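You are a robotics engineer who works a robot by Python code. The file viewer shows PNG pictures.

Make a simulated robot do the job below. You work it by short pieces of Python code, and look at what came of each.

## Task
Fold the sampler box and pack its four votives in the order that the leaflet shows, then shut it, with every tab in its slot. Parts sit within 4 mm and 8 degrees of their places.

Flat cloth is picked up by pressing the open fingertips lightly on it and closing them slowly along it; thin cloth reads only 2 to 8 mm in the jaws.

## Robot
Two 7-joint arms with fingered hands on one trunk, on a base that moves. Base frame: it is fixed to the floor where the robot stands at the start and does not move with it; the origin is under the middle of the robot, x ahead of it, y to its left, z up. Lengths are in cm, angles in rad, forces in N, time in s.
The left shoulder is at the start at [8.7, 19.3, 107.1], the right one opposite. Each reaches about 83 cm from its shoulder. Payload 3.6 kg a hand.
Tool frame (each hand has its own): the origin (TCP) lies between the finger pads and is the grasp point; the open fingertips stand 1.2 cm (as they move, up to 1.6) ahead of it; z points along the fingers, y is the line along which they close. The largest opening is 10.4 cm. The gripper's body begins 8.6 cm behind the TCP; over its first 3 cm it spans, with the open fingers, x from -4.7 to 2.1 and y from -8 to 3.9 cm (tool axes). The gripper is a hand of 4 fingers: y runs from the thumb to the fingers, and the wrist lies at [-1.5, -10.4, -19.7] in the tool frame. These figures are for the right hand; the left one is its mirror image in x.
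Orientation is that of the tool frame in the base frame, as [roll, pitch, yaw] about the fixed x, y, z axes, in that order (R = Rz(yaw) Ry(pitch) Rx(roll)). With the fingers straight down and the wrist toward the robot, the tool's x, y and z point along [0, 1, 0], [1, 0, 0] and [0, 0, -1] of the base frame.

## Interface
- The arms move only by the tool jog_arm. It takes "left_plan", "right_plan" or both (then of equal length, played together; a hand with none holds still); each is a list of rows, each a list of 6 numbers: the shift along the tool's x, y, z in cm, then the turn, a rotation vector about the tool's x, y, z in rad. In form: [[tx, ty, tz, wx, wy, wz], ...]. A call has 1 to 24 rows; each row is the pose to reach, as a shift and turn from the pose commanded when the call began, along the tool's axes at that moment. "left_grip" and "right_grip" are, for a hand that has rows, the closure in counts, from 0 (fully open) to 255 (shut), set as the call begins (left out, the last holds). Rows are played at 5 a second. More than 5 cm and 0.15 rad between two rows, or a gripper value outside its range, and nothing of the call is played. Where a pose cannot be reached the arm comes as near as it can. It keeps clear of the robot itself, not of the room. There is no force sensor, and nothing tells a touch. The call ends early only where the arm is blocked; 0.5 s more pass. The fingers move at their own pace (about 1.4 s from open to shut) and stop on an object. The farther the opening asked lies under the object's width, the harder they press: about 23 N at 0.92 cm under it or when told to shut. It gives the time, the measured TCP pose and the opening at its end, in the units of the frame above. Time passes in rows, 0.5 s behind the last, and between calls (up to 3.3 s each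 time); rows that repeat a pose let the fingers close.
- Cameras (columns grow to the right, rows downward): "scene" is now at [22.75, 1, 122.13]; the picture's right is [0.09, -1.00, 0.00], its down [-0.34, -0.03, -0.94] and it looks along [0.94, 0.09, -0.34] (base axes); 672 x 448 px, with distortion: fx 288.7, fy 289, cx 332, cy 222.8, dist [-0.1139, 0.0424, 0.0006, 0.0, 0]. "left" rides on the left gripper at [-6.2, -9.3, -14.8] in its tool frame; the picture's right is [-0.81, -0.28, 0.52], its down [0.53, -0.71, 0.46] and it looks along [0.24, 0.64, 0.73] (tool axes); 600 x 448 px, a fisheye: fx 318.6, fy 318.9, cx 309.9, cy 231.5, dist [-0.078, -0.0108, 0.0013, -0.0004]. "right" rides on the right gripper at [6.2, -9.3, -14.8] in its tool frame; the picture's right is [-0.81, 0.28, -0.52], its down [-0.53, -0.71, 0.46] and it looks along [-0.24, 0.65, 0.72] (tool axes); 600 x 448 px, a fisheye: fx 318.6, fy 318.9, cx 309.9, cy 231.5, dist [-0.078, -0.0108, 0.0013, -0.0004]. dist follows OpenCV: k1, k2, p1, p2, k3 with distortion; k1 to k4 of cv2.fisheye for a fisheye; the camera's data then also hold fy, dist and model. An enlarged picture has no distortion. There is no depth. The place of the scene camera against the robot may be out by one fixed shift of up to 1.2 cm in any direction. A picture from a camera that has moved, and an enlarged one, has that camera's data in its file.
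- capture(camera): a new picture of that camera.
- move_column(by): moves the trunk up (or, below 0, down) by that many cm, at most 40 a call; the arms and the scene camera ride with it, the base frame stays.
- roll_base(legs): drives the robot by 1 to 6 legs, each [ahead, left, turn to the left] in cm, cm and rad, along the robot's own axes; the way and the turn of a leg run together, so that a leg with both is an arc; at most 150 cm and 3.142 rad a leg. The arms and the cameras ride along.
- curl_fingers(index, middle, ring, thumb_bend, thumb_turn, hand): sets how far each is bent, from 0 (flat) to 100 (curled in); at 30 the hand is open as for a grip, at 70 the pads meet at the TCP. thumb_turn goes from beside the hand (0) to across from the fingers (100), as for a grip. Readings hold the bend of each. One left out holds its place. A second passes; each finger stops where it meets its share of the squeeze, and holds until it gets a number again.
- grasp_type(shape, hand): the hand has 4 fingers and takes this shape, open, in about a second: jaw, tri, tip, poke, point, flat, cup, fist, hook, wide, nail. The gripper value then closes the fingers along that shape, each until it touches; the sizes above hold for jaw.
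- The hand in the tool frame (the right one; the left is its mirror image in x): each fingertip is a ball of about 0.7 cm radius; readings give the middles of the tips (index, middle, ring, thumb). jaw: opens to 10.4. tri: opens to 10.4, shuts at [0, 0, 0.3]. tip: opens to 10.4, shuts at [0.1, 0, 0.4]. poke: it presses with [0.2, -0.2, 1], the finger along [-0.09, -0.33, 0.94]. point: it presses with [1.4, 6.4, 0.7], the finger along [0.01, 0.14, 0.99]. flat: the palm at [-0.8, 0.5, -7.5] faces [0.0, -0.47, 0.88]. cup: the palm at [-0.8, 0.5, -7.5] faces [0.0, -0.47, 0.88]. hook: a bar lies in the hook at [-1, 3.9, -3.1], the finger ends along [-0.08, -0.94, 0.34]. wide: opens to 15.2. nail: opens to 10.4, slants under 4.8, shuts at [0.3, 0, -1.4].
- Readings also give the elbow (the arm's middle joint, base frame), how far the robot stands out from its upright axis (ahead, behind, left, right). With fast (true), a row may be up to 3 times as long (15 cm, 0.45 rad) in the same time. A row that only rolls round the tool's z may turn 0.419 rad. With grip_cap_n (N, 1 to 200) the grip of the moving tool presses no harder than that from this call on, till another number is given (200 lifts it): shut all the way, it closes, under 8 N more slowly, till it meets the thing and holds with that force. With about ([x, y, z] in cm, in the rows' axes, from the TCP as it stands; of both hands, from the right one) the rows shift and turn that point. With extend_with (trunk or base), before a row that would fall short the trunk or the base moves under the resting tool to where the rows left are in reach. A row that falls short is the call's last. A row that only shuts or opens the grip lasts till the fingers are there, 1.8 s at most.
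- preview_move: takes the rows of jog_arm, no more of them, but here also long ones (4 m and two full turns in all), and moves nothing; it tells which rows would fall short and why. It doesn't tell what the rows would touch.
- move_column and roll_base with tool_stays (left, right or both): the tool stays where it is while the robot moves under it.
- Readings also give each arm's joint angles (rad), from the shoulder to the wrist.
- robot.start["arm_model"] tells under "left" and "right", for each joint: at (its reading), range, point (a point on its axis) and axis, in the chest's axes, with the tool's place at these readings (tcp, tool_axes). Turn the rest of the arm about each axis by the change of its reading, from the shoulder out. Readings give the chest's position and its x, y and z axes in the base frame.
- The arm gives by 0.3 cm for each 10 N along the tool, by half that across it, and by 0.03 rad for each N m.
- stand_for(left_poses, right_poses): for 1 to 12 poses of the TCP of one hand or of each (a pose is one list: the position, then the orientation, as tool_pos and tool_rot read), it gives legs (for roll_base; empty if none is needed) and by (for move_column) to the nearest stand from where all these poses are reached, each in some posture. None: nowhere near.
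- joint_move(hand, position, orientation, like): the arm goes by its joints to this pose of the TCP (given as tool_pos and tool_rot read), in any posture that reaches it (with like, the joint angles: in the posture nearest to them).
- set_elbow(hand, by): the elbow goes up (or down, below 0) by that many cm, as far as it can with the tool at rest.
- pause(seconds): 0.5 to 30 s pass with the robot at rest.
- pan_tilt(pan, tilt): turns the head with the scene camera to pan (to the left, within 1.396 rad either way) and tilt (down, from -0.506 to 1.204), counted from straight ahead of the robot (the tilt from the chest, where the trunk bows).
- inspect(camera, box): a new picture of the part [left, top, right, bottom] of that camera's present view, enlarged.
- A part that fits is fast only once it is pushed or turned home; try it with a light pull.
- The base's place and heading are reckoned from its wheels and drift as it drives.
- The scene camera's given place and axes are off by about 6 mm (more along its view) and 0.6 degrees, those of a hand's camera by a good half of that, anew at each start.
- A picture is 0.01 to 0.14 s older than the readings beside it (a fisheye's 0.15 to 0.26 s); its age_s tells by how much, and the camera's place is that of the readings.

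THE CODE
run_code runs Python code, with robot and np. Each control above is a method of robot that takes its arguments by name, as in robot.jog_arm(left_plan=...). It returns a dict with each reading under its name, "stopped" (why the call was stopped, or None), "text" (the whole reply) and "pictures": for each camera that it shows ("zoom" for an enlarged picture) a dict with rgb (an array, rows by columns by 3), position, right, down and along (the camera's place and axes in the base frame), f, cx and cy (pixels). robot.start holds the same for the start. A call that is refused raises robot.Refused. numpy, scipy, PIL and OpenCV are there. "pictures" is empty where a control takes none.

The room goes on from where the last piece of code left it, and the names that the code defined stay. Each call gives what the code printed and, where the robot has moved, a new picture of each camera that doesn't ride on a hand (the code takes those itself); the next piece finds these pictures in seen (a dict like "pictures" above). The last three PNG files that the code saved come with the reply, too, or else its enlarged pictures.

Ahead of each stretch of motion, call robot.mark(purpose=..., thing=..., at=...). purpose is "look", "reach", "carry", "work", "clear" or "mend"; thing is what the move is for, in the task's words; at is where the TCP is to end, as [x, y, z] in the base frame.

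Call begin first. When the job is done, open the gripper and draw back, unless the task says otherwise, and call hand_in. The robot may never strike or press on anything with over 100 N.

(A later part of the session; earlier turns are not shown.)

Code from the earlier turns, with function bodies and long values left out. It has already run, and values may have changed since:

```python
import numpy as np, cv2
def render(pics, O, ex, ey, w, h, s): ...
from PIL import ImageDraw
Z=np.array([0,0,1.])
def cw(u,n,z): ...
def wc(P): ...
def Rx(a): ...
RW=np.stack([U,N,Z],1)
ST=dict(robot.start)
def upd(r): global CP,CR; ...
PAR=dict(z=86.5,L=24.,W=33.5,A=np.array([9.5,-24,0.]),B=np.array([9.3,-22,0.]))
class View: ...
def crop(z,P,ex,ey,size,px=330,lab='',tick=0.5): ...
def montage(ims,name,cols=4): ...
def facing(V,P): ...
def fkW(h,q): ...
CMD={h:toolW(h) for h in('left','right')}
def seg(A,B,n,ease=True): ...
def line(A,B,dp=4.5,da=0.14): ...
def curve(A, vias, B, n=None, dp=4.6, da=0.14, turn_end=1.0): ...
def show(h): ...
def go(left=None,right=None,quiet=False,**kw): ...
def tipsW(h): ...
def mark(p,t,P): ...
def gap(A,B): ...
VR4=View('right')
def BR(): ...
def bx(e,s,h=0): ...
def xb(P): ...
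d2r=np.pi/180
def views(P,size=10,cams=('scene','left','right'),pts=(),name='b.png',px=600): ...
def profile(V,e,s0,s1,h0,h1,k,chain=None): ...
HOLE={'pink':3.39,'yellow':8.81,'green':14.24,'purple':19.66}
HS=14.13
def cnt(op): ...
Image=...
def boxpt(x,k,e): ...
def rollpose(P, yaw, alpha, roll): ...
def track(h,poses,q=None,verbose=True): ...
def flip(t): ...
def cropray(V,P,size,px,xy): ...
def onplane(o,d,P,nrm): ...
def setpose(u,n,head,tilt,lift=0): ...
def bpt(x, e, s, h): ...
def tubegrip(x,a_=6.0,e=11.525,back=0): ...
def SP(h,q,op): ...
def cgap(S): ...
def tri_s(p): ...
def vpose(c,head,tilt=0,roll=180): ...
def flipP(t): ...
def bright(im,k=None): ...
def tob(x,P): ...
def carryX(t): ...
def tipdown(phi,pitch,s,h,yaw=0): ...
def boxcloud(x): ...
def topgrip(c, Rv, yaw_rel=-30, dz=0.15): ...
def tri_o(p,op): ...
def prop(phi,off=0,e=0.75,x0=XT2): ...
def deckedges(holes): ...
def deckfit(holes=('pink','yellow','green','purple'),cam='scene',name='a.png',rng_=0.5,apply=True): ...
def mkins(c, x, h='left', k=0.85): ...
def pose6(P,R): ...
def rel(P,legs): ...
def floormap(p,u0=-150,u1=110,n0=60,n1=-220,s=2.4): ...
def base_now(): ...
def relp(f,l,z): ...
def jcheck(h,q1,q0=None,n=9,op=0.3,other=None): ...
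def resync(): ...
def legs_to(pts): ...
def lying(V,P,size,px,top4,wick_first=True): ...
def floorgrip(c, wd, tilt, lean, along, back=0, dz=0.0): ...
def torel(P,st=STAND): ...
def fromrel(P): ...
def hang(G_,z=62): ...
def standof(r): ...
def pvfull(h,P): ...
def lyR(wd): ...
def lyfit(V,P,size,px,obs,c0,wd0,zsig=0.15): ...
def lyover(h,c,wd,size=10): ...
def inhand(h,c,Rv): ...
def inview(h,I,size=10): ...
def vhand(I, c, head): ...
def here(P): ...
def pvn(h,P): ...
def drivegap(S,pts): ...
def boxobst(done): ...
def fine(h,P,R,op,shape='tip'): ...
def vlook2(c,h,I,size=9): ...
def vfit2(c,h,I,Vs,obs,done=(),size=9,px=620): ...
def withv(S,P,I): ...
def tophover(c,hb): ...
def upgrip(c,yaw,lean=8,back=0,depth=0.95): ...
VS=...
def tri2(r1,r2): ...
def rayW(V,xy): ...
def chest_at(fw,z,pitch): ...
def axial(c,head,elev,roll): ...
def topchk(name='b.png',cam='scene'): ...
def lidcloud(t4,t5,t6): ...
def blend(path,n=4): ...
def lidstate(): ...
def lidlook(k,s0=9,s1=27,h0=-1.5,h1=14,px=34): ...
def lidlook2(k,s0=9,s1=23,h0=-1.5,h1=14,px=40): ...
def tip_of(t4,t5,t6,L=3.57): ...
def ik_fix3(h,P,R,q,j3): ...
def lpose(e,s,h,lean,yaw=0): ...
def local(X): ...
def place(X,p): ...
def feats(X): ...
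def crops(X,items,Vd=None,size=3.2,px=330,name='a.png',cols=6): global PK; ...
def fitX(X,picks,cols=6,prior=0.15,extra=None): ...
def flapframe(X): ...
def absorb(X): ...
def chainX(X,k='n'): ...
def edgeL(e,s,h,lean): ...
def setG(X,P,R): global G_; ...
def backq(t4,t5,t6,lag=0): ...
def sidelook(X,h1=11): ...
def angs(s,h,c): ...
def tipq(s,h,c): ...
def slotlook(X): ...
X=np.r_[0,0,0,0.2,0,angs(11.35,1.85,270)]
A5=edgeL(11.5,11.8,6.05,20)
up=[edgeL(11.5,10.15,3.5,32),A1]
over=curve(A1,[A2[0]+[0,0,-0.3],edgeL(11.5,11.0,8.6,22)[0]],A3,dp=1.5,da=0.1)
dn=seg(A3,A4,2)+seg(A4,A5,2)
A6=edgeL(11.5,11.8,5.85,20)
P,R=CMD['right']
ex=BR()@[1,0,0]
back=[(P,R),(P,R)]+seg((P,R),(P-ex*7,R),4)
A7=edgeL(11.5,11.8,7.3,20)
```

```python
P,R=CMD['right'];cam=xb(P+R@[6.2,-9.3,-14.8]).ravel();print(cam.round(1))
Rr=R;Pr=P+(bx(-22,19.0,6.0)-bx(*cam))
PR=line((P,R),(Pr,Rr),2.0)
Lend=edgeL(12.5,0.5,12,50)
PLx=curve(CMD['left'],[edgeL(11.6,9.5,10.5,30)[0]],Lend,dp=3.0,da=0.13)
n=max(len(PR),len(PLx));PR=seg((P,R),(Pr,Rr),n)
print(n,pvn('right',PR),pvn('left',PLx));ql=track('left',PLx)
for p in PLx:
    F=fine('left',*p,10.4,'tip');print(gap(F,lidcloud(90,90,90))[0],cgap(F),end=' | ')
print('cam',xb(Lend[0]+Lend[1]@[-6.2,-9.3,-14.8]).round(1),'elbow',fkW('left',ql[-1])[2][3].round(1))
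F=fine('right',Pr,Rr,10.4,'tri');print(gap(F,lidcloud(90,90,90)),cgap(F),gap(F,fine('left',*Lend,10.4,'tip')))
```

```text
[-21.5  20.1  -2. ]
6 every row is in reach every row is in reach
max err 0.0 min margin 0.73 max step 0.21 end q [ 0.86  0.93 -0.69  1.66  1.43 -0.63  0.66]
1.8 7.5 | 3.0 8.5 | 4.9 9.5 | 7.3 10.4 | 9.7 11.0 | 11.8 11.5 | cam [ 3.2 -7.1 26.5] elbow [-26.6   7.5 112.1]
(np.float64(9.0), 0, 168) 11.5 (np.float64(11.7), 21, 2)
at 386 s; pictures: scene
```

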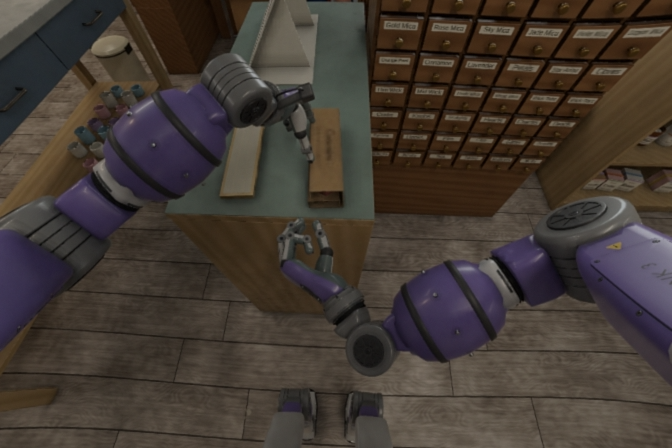

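```python
mark('clear','hands clear of the shut box',Pr)
r=go(left=PLx,right=PR,left_grip=0,right_grip=0)
Vr=View('right');P=cw(*bx(1.5,16.9,0.5))
im=crop([Vr.zoom(P,45)],P,*facing(Vr,P),4.5,900,'foot',0.25)
arr=np.asarray(im).astype(float);im2=Image.fromarray((255*(arr/255)**0.55).astype(np.uint8))
im3=profile(Vr,0,9,19,-1.5,7.5,100)
montage([im2,im3],'a.png',2)
views(bx(11.5,12,3.5),27,cams=('scene','left'),px=950);
```

```text
["left joints allow a turn about the tool's z of: [1.571, -2.443]", "right joints allow a turn about the tool's z of: [3.316, -0.524]"]
left tcp [ 12.1  -18.16 100.28] off [ 0.05  0.06 -0.09] rot off deg [-0.02  0.06 -0.04] open 10.18 q [ 0.78  0.86 -0.54  1.65  1.38 -0.73  0.62]
right tcp [ -6.71 -29.46 100.26] off [-0.03 -0.09  0.01] rot off deg [ 0.22 -0.21 -0.06] open 9.71 q [ 1.31  0.41 -2.17  2.2   2.19  1.4  -2.93]
at 392 s; pictures: scene, a.png, b.png
```

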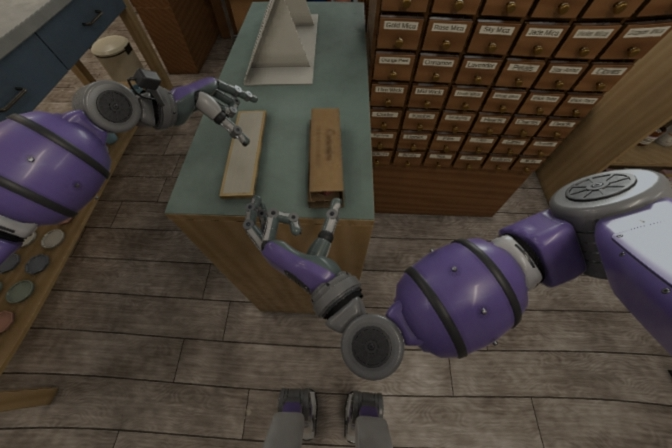

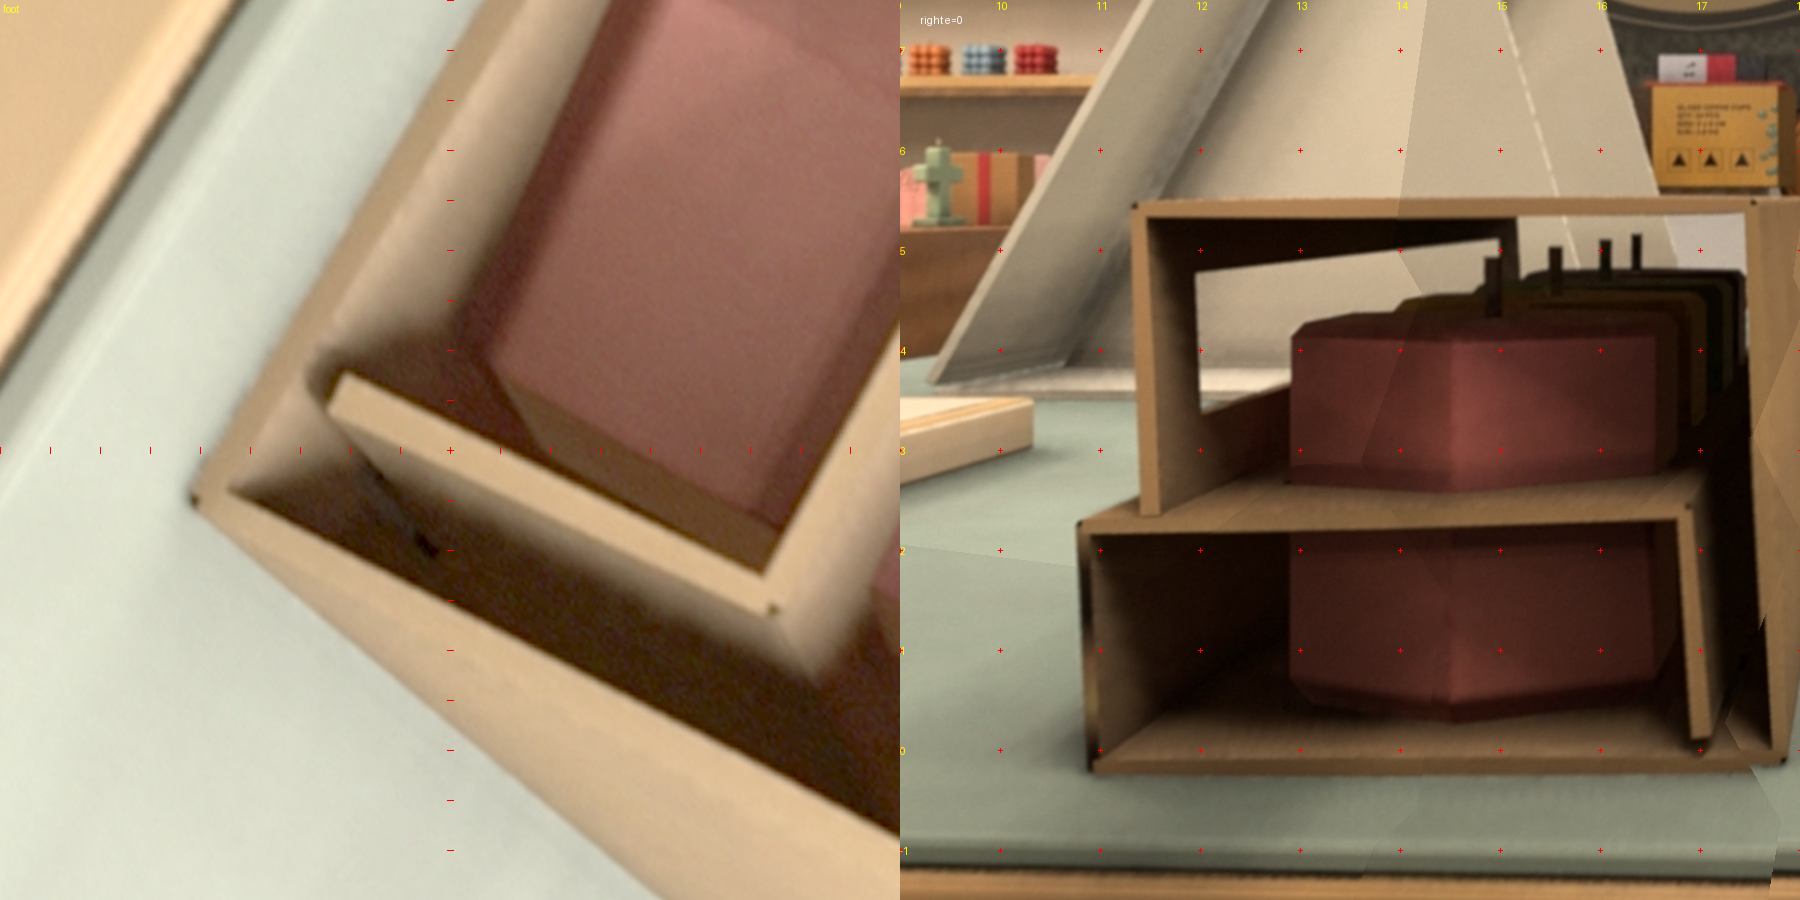

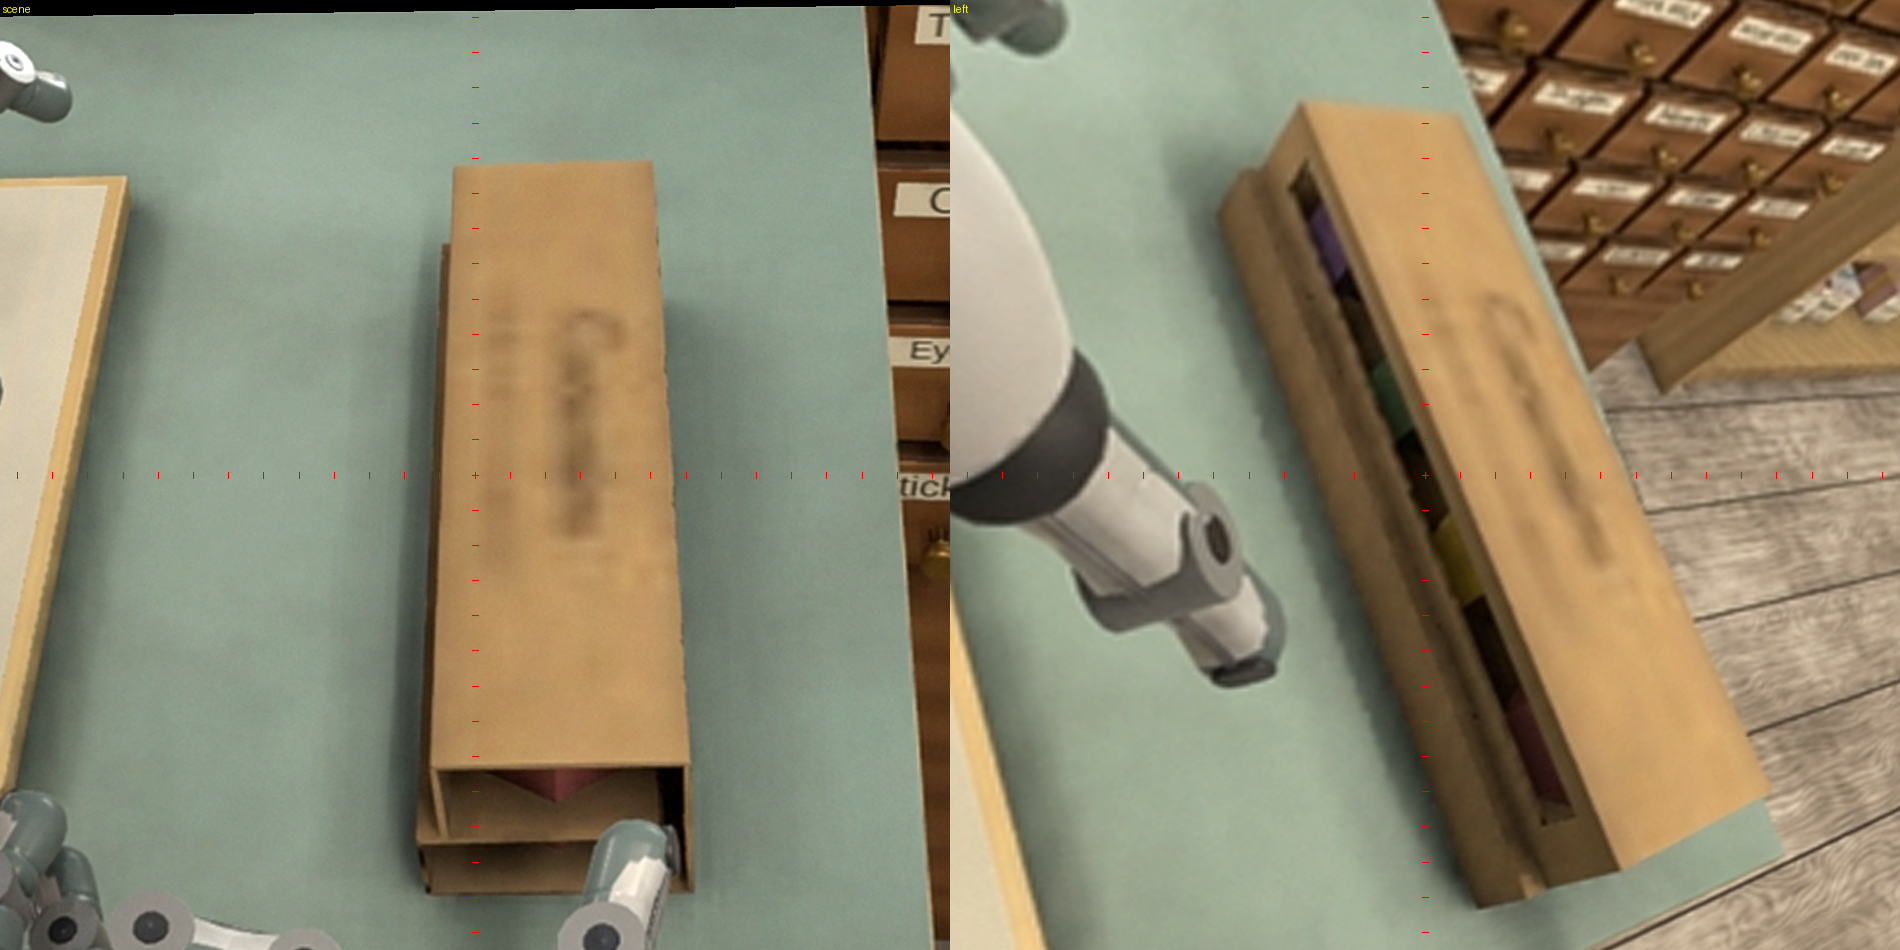

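```python
Vr=View('right');P=cw(*bx(2.5,17.0,0.2))
ex=-RW@BR()@[0,1,0];d=P-Vr.p['position'];d/=np.linalg.norm(d);ex=ex-d*(d@ex);ex/=np.linalg.norm(ex);ey=np.cross(d,ex)
acc=[]
for i in range(10):
    z=Vr.zoom(P,40);acc.append(render([z],P-1.0*ex-1.5*ey,ex,ey,2.0,2.8,330).astype(float))
A=np.mean(acc,0);print(np.std(np.array(acc),0).mean())
im1=Image.fromarray((255*np.clip(A/140,0,1)**0.5).astype(np.uint8));im2=Image.fromarray((255*np.clip(A/30,0,1)**0.7).astype(np.uint8))
montage([im1,im2],'a.png',2);print(xb(wc(Vr.p['position'])).round(1))
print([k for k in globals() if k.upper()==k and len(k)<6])
```

```text
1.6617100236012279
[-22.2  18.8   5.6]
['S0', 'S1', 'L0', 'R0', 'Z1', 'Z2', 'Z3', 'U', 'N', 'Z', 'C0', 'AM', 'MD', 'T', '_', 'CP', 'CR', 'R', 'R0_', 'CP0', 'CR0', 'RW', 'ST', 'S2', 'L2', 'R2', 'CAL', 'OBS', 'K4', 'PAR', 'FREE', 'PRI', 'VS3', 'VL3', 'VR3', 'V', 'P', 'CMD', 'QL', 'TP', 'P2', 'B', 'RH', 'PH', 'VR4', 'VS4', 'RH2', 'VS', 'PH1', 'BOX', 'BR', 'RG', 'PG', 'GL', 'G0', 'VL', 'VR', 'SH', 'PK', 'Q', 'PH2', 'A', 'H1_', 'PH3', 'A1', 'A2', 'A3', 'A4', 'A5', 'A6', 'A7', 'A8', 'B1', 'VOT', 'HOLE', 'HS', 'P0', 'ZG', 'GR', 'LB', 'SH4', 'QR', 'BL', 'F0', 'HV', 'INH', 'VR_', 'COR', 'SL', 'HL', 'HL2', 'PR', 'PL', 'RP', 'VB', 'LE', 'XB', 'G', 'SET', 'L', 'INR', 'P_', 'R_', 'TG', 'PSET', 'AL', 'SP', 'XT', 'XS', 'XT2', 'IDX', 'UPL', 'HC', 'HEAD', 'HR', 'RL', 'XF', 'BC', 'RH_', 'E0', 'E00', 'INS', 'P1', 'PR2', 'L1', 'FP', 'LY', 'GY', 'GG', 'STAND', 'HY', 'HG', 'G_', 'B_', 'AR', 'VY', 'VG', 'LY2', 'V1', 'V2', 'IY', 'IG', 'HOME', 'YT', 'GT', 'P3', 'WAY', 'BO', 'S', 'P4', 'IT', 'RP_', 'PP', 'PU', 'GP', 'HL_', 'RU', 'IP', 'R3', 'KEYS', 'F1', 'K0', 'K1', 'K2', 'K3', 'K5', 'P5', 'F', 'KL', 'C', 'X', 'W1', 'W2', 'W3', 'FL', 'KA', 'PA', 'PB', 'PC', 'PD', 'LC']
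at 397 s; pictures: a.png
```

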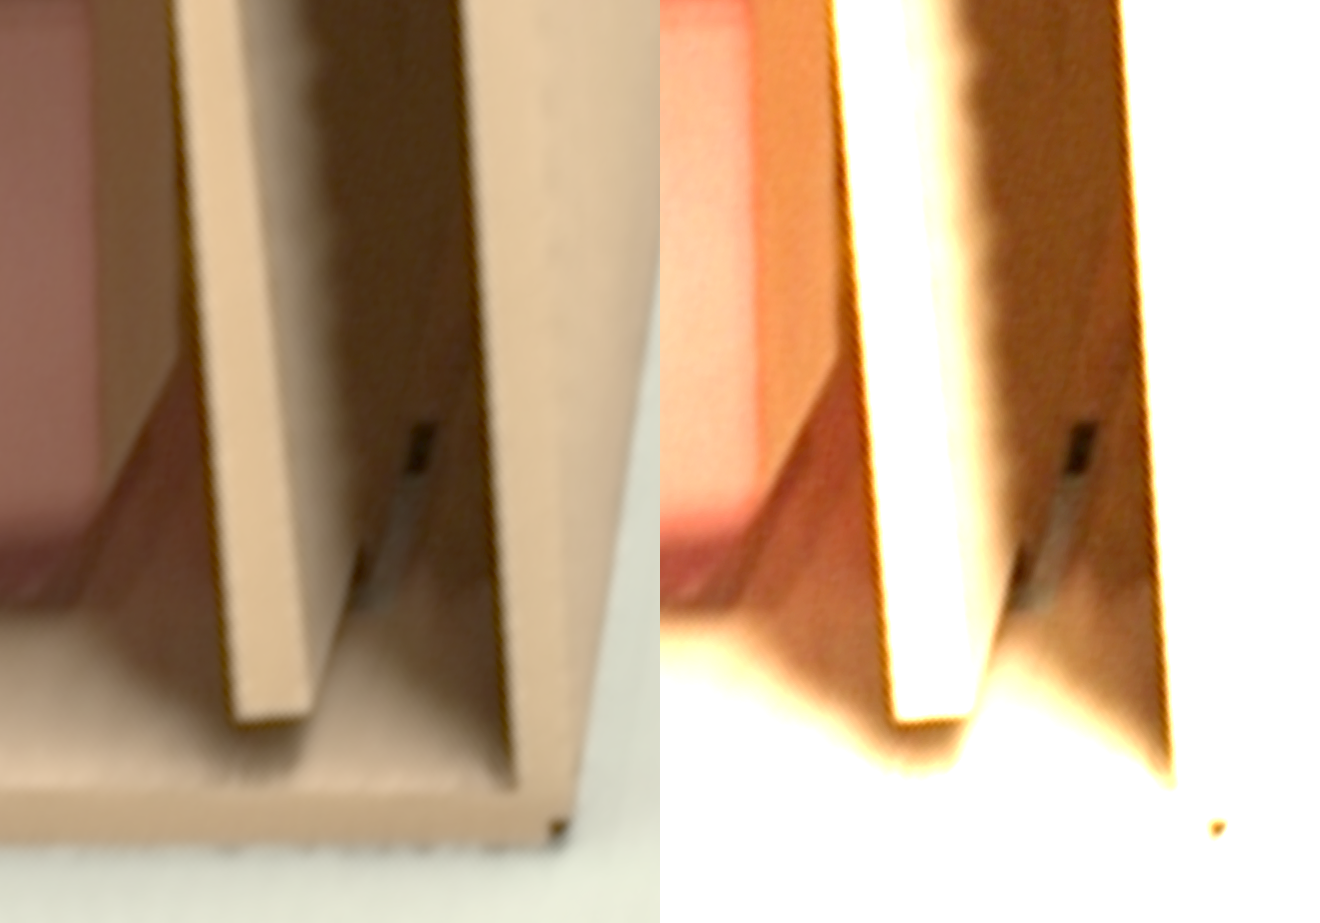

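```python
import os,glob
out=[]
for k,v in list(globals().items()):
    vs=v if isinstance(v,(list,tuple)) else (list(v.values()) if isinstance(v,dict) else [v])
    for i,x in enumerate(vs[:6]):
        if isinstance(x,View) or type(x).__name__=='View':out.append((k,i,x))
seen_ids=set();ims=[];keep=[]
for k,i,x in out:
    if id(x) in seen_ids:continue
    seen_ids.add(id(x));im=Image.fromarray(x.raw['rgb']).resize((330,240));ImageDraw.Draw(im).text((3,3),'%d %s[%d] %s z%d'%(len(keep),k,i,x.cam,len(x.zs)),fill=(255,255,0));ims.append(im);keep.append(x)
print(len(ims));montage(ims[:36],'a.png',6);print(sorted(glob.glob('*.png')))
```

```text
28
['a.png', 'b.png', 'box_left.png', 'box_scene.png', 'c.png', 'c_left.png', 'c_right.png', 'c_scene.png', 'map1.png', 'map2.png']
at 397 s; pictures: a.png
```

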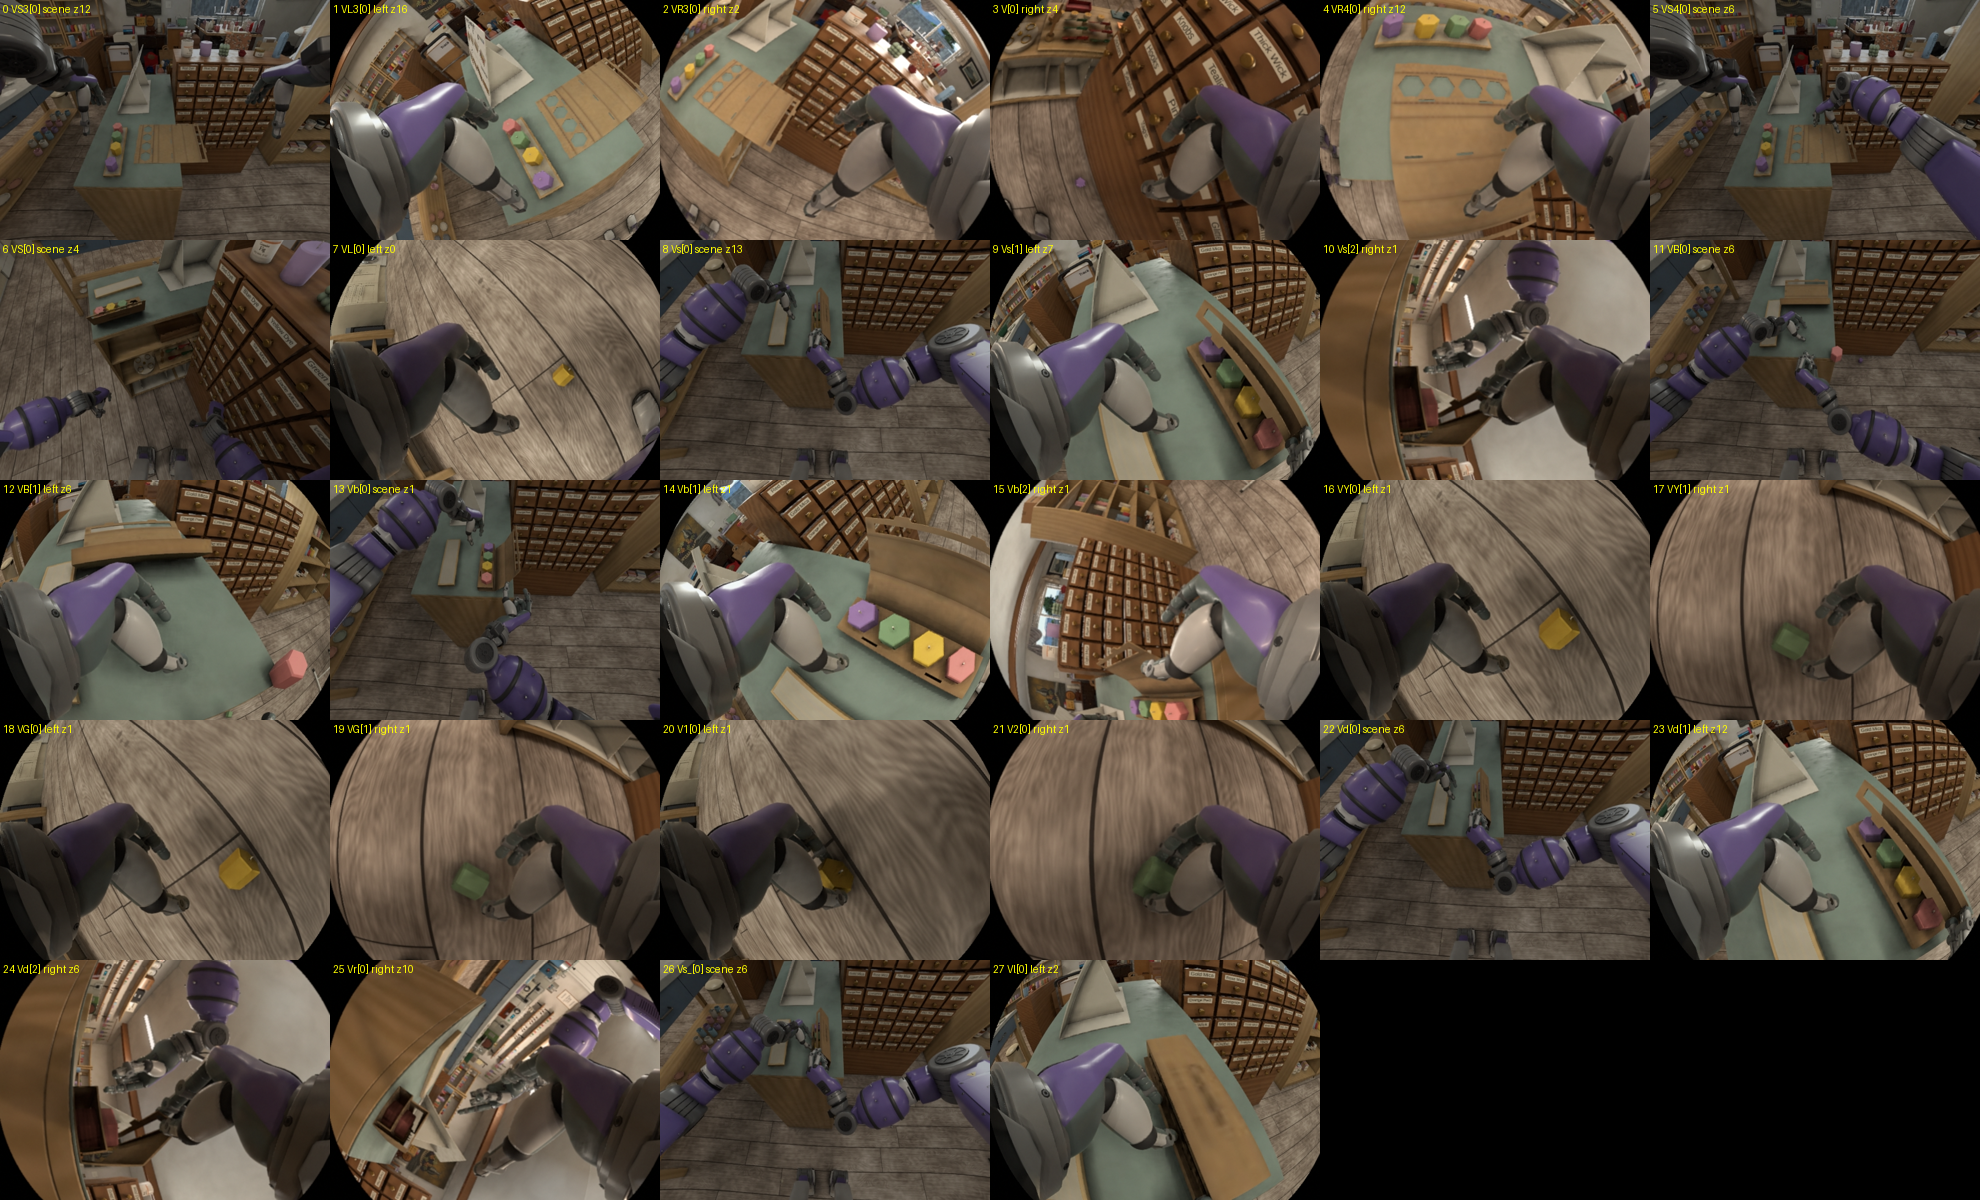

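```python
ims=[]
for nm,V in (('VR4',VR4),('VS',VS)):
    for i,z in enumerate(V.zs):
        im=Image.fromarray(z['rgb']);im=bright(im.resize((480,int(480*im.size[1]/im.size[0]))));ImageDraw.Draw(im).text((3,3),'%s %d'%(nm,i),fill=(255,255,0));ims.append(im.resize((480,400)))
montage(ims,'a.png',4);print(VR4.zs[0]['rgb'].shape);print(PAR)
```

```text
(600, 600, 3)
{'z': np.float64(88.12062003530353), 'L': np.float64(23.047859942610103), 'W': np.float64(32.250298354756204), 'A': array([  8.43, -22.85,   0.  ]), 'B': array([  8.45, -22.73,   0.  ]), 'C': array([ -4.15, -20.6 ,   0.02])}
at 397 s; pictures: a.png
```

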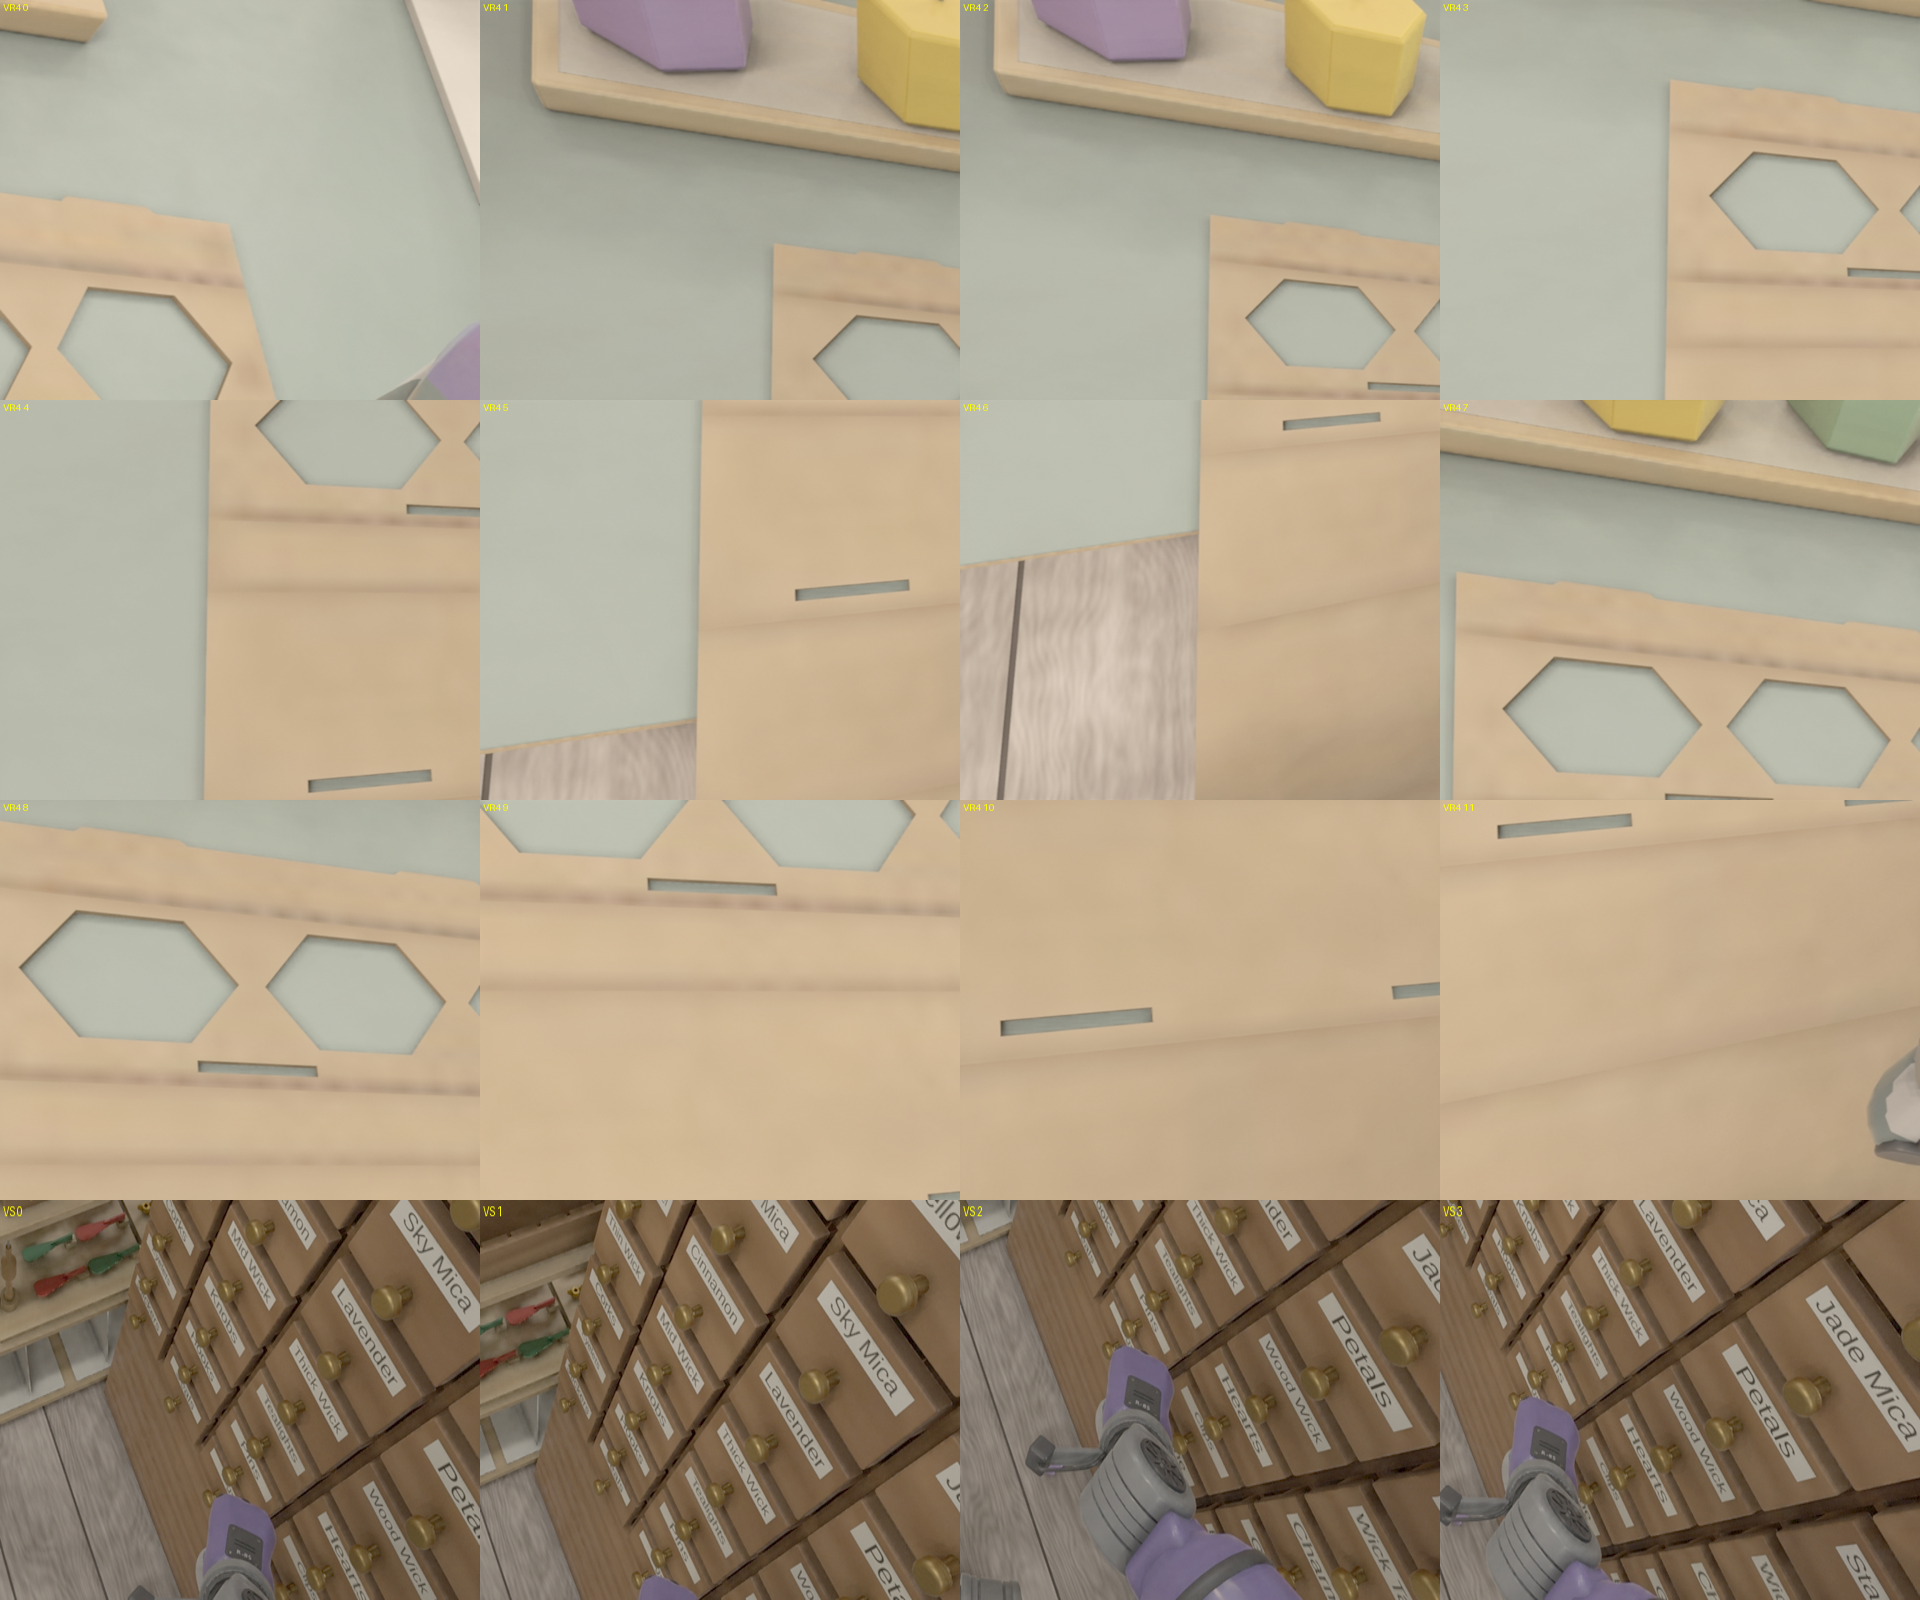

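```python
print(ST['right_fingertips'],ST['right_opening'])
r=upd(robot.capture(camera='scene')) if False else None
th=np.array(ST['right_fingertips'][3]);Rr=CMD['right'][1];print('tool axes in box',(BR().T@Rr).round(2))
def thumbat(e,s,h): return bx(e,s,h)-Rr@th,Rr
T1=thumbat(-2.0,16.0,3.95);T2=thumbat(0.5,16.0,3.9);T3=thumbat(0.5,16.0,2.8)
IN=curve(CMD['right'],[thumbat(-5.5,16.2,4.2)[0],thumbat(-3.5,16.0,3.9)[0]],T2,dp=2.2)
DN=seg(T2,T3,4)
OB=np.vstack([lidcloud(92,88,91),[np.r_[bx(HOLE['pink']+2.1*np.cos(t),HS+2.1*np.sin(t),h),0.1] for t in np.arange(12)*np.pi/6 for h in(3,4.0)]])
for p in IN+DN:
    F=fine('right',*p,10.0,'tri');print(xb(p[0]+p[1]@th).round(1),gap(F,OB),cgap(F),gap(F,fine('left',*CMD['left'],10.2,'tip'))[0])
print(pvn('right',IN+DN),HS,HOLE)
topchk('b.png')
```

```text
[[0.9, 5.77, 0.31], [-0.89, 5.87, 0.45], [-2.5, -0.76, -5.54], [-0.01, -5.87, 0.05]] 9.71
tool axes in box [[ 0.02  0.04  1.  ]
 [-0.05  1.   -0.03]
 [-1.   -0.05  0.03]]
[-6.8 15.9 10.6] (np.float64(7.5), 0, 168) 9.7 11.8
[-6.2 16.   8.7] (np.float64(6.0), 0, 168) 7.7 11.7
[-5.5 16.   7. ] (np.float64(4.7), 0, 168) 5.9 11.6
[-4.7 16.   5.6] (np.float64(3.6), 0, 168) 4.3 11.4
[-3.7 16.   4.7] (np.float64(2.7), 0, 168) 3.0 11.1
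[-2.6 16.   4.2] (np.float64(1.9), 0, 168) 2.2 10.6
[-1.5 16.   4. ] (np.float64(1.1), 0, 96) 1.7 9.9
[-0.4 16.   3.9] (np.float64(0.7), 0, 96) 1.5 9.3
[ 0.5 16.   3.9] (np.float64(0.3), 0, 443) 1.4 8.8
[ 0.5 16.   3.7] (np.float64(0.3), 0, 443) 1.2 9.0
[ 0.5 16.   3.3] (np.float64(0.3), 0, 442) 0.8 9.2
[ 0.5 16.   3. ] (np.float64(0.3), 0, 442) 0.5 9.5
[ 0.5 16.   2.8] (np.float64(0.3), 0, 442) 0.3 9.7
every row is in reach 14.13 {'pink': 3.39, 'yellow': 8.81, 'green': 14.24, 'purple': 19.66}
at 400 s; pictures: scene, b.png
```

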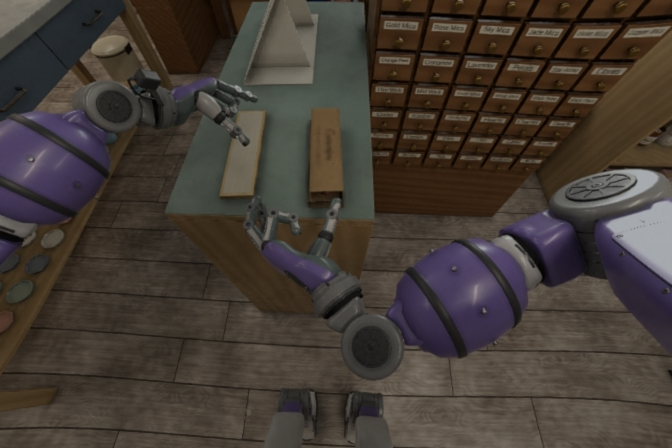

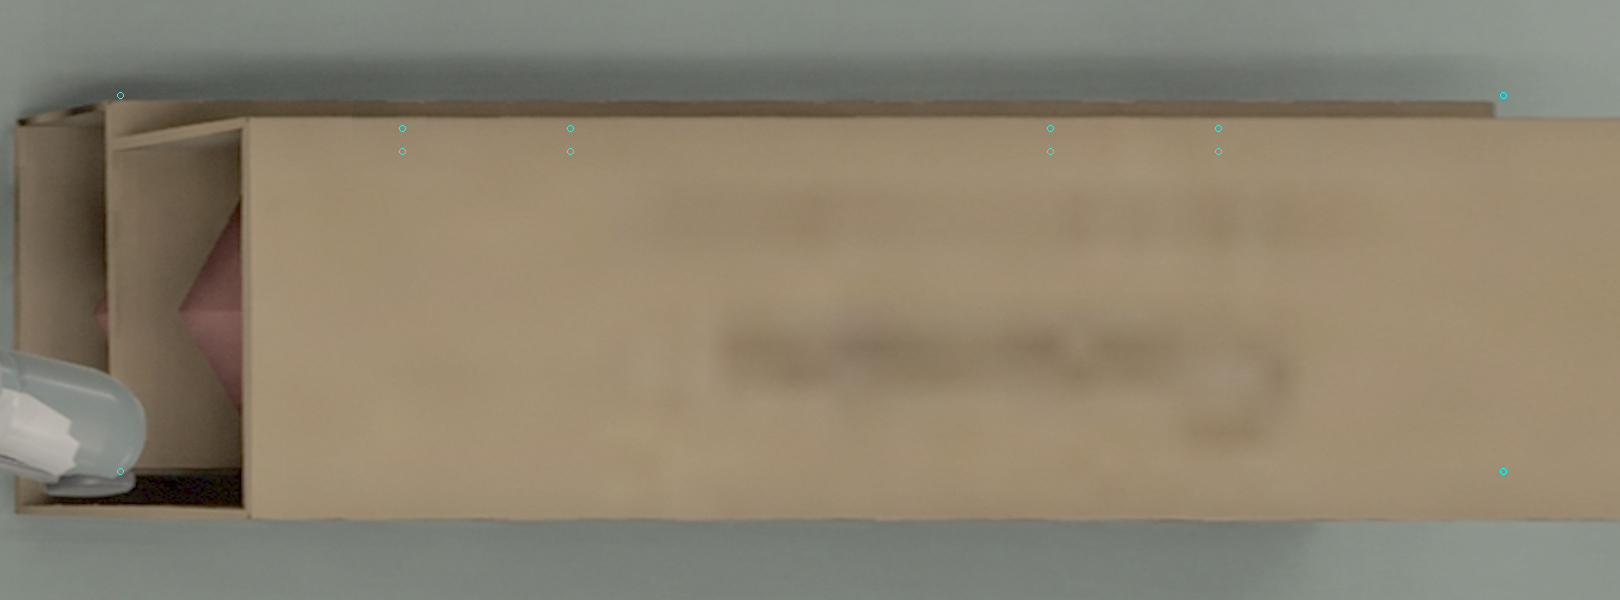

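```python
Rr=BR()@Rx(7*d2r)@BR().T@CMD['right'][1];print((BR().T@Rr).round(2))
T2=thumbat(0.2,16.1,3.85);T3=thumbat(0.2,16.1,2.8)
IN=curve(CMD['right'],[thumbat(-5.5,16.2,4.2)[0],thumbat(-3.5,16.1,3.85)[0]],T2,dp=2.2)
DN=seg(T2,T3,4)
print(cgap(fine('right',*T3,10.0,'tri')),pvn('right',IN+DN))
mark('work','deck: press the inner wall\'s tabs home in their slots',T3[0])
r=go(right=IN+DN);print('thumb',xb(tipsW('right'))[3].round(2),ST['right_fingertips'][3])
sidelook(X,7.5);topchk('b.png')
```

```text
[[ 0.02  0.04  1.  ]
 [ 0.07  1.   -0.04]
 [-1.    0.07  0.02]]
2.0 every row is in reach
["right joints allow a turn about the tool's z of: [6.283, -0.698]"]
right tcp [  0.57 -29.19  91.35] off [-0.14 -0.07  0.01] rot off deg [-0.19 -0.06 -0.11] open 9.71 q [ 1.24  0.35 -2.17  1.71  2.02  1.24 -2.46]
thumb [ 0.13 16.18  3.22] [-0.4, -5.85, 0.14]
at 407 s; pictures: scene, a.png, b.png
```

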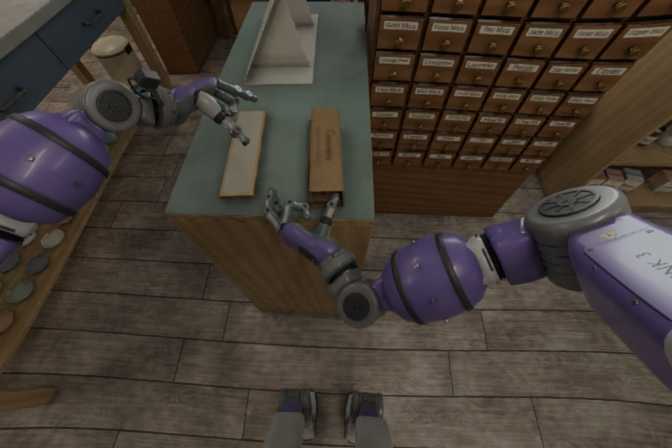

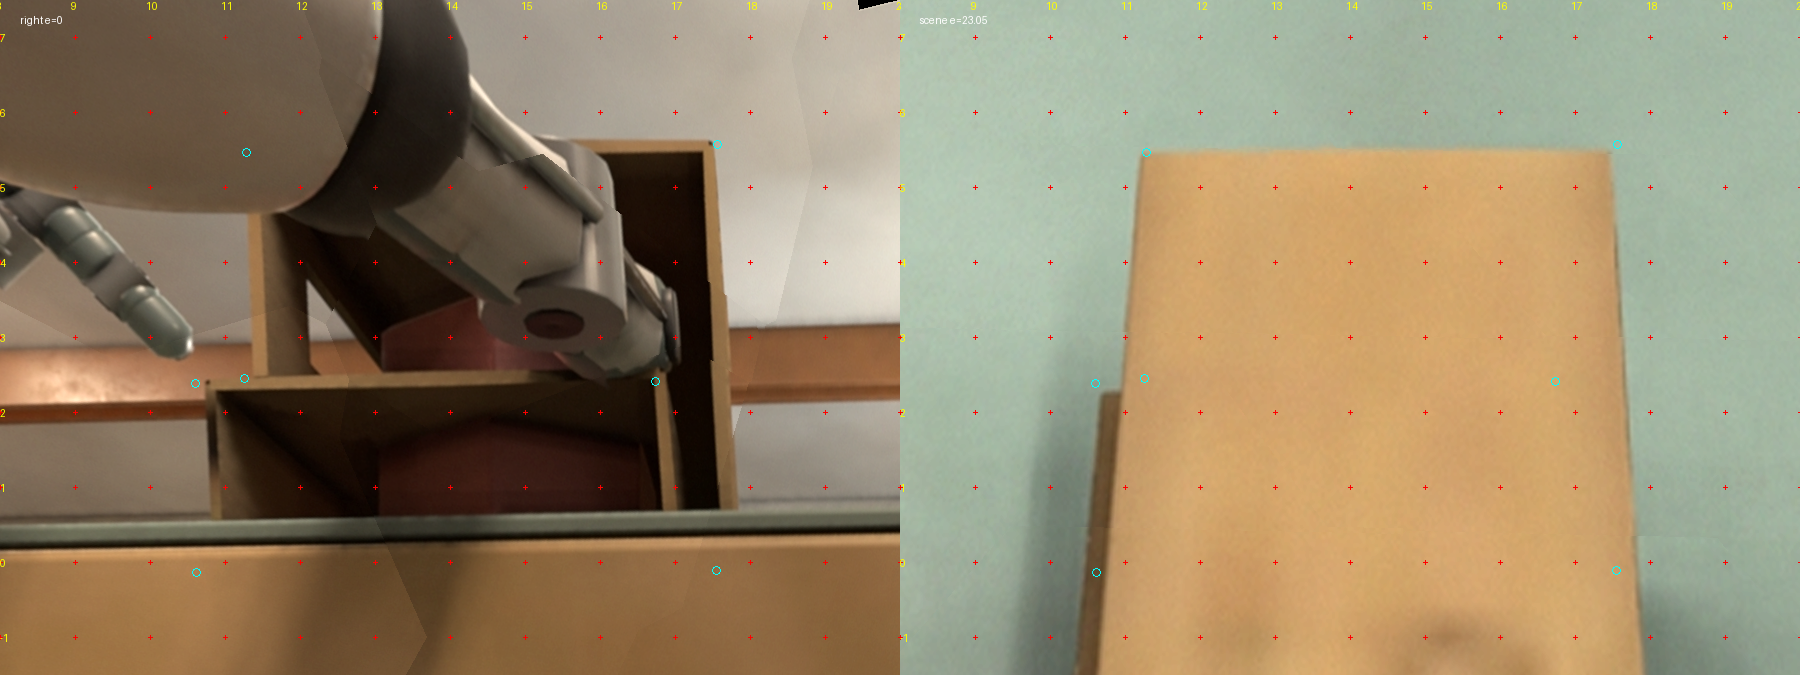

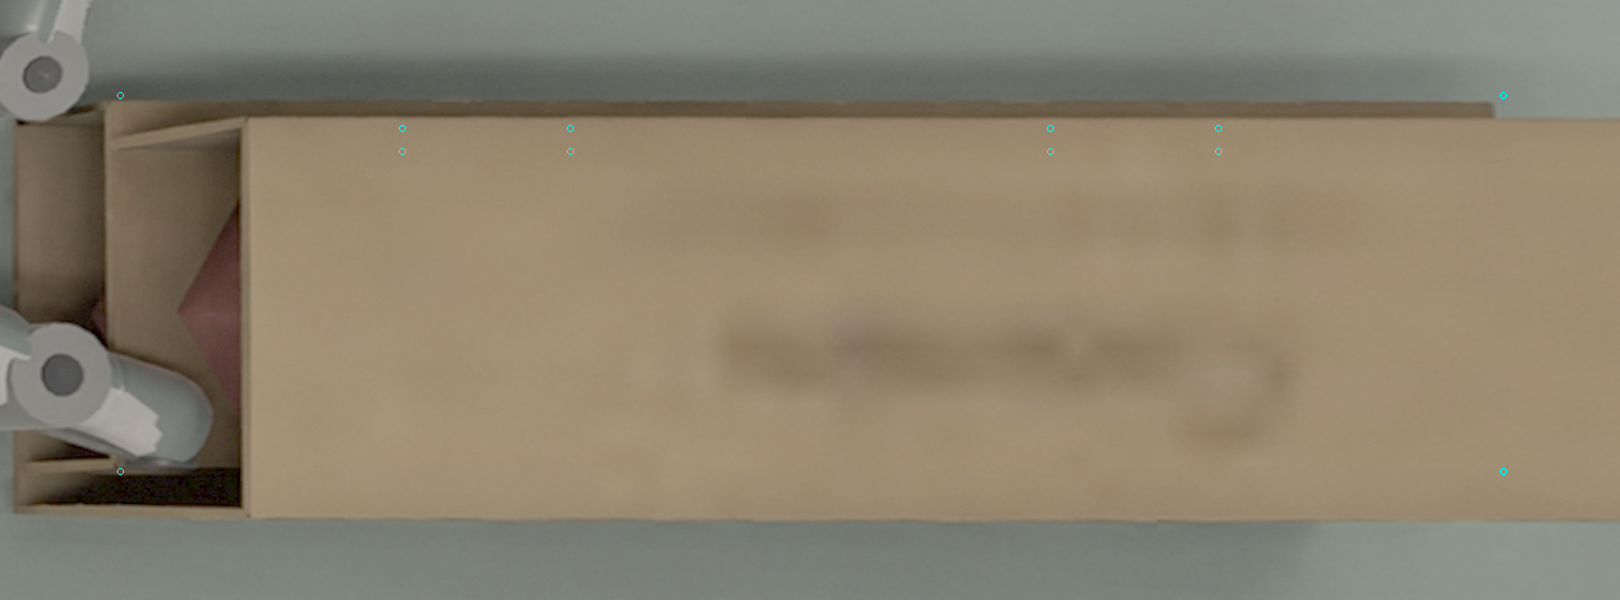

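```python
def edgefit(V,e,s0,s1,h0,h1,sign,k=100):
    ex=-RW@BR()@[0,1,0];P=cw(*bx(e,(s0+s1)/2,(h0+h1)/2));z=V.zoom(P,max(45,(s1-s0)/2/np.linalg.norm(P-V.p['position'])*V.raw['f']*1.25))
    a=render([z],cw(*bx(e,s0,h1)),ex,-Z,s1-s0,h1-h0,k).astype(float).sum(2);a=cv2.GaussianBlur(a,(0,0),sigmaX=6,sigmaY=1.5)
    g=sign*np.gradient(a,axis=0);y=g.argmax(0);s=s0+(np.arange(a.shape[1])+.5)/k;h=h1-(y+.5)/k
    m=np.ones(len(s),bool)
    for _ in range(4):p=np.polyfit(s[m],h[m],1);m=np.abs(np.polyval(p,s)-h)<max(0.015,2*np.std((np.polyval(p,s)-h)[m]))
    return round(np.degrees(np.arctan(p[0])),2),round(np.polyval(p,14),3),int(m.mean()*100)
Vr=View('right')
print('deck underside',edgefit(Vr,-0.25,11.2,15.5,2.15,2.45,-1))
print('counter edge (lower)',edgefit(Vr,-0.25,10,18,0.0,0.5,1))
im=profile(Vr,-0.25,10,18.5,0,6.2,200);im.save('a.png')
```

```text
deck underside (np.float64(1.12), np.float64(2.237), 87)
counter edge (lower) (np.float64(0.99), np.float64(0.183), 100)
at 407 s; pictures: a.png
```

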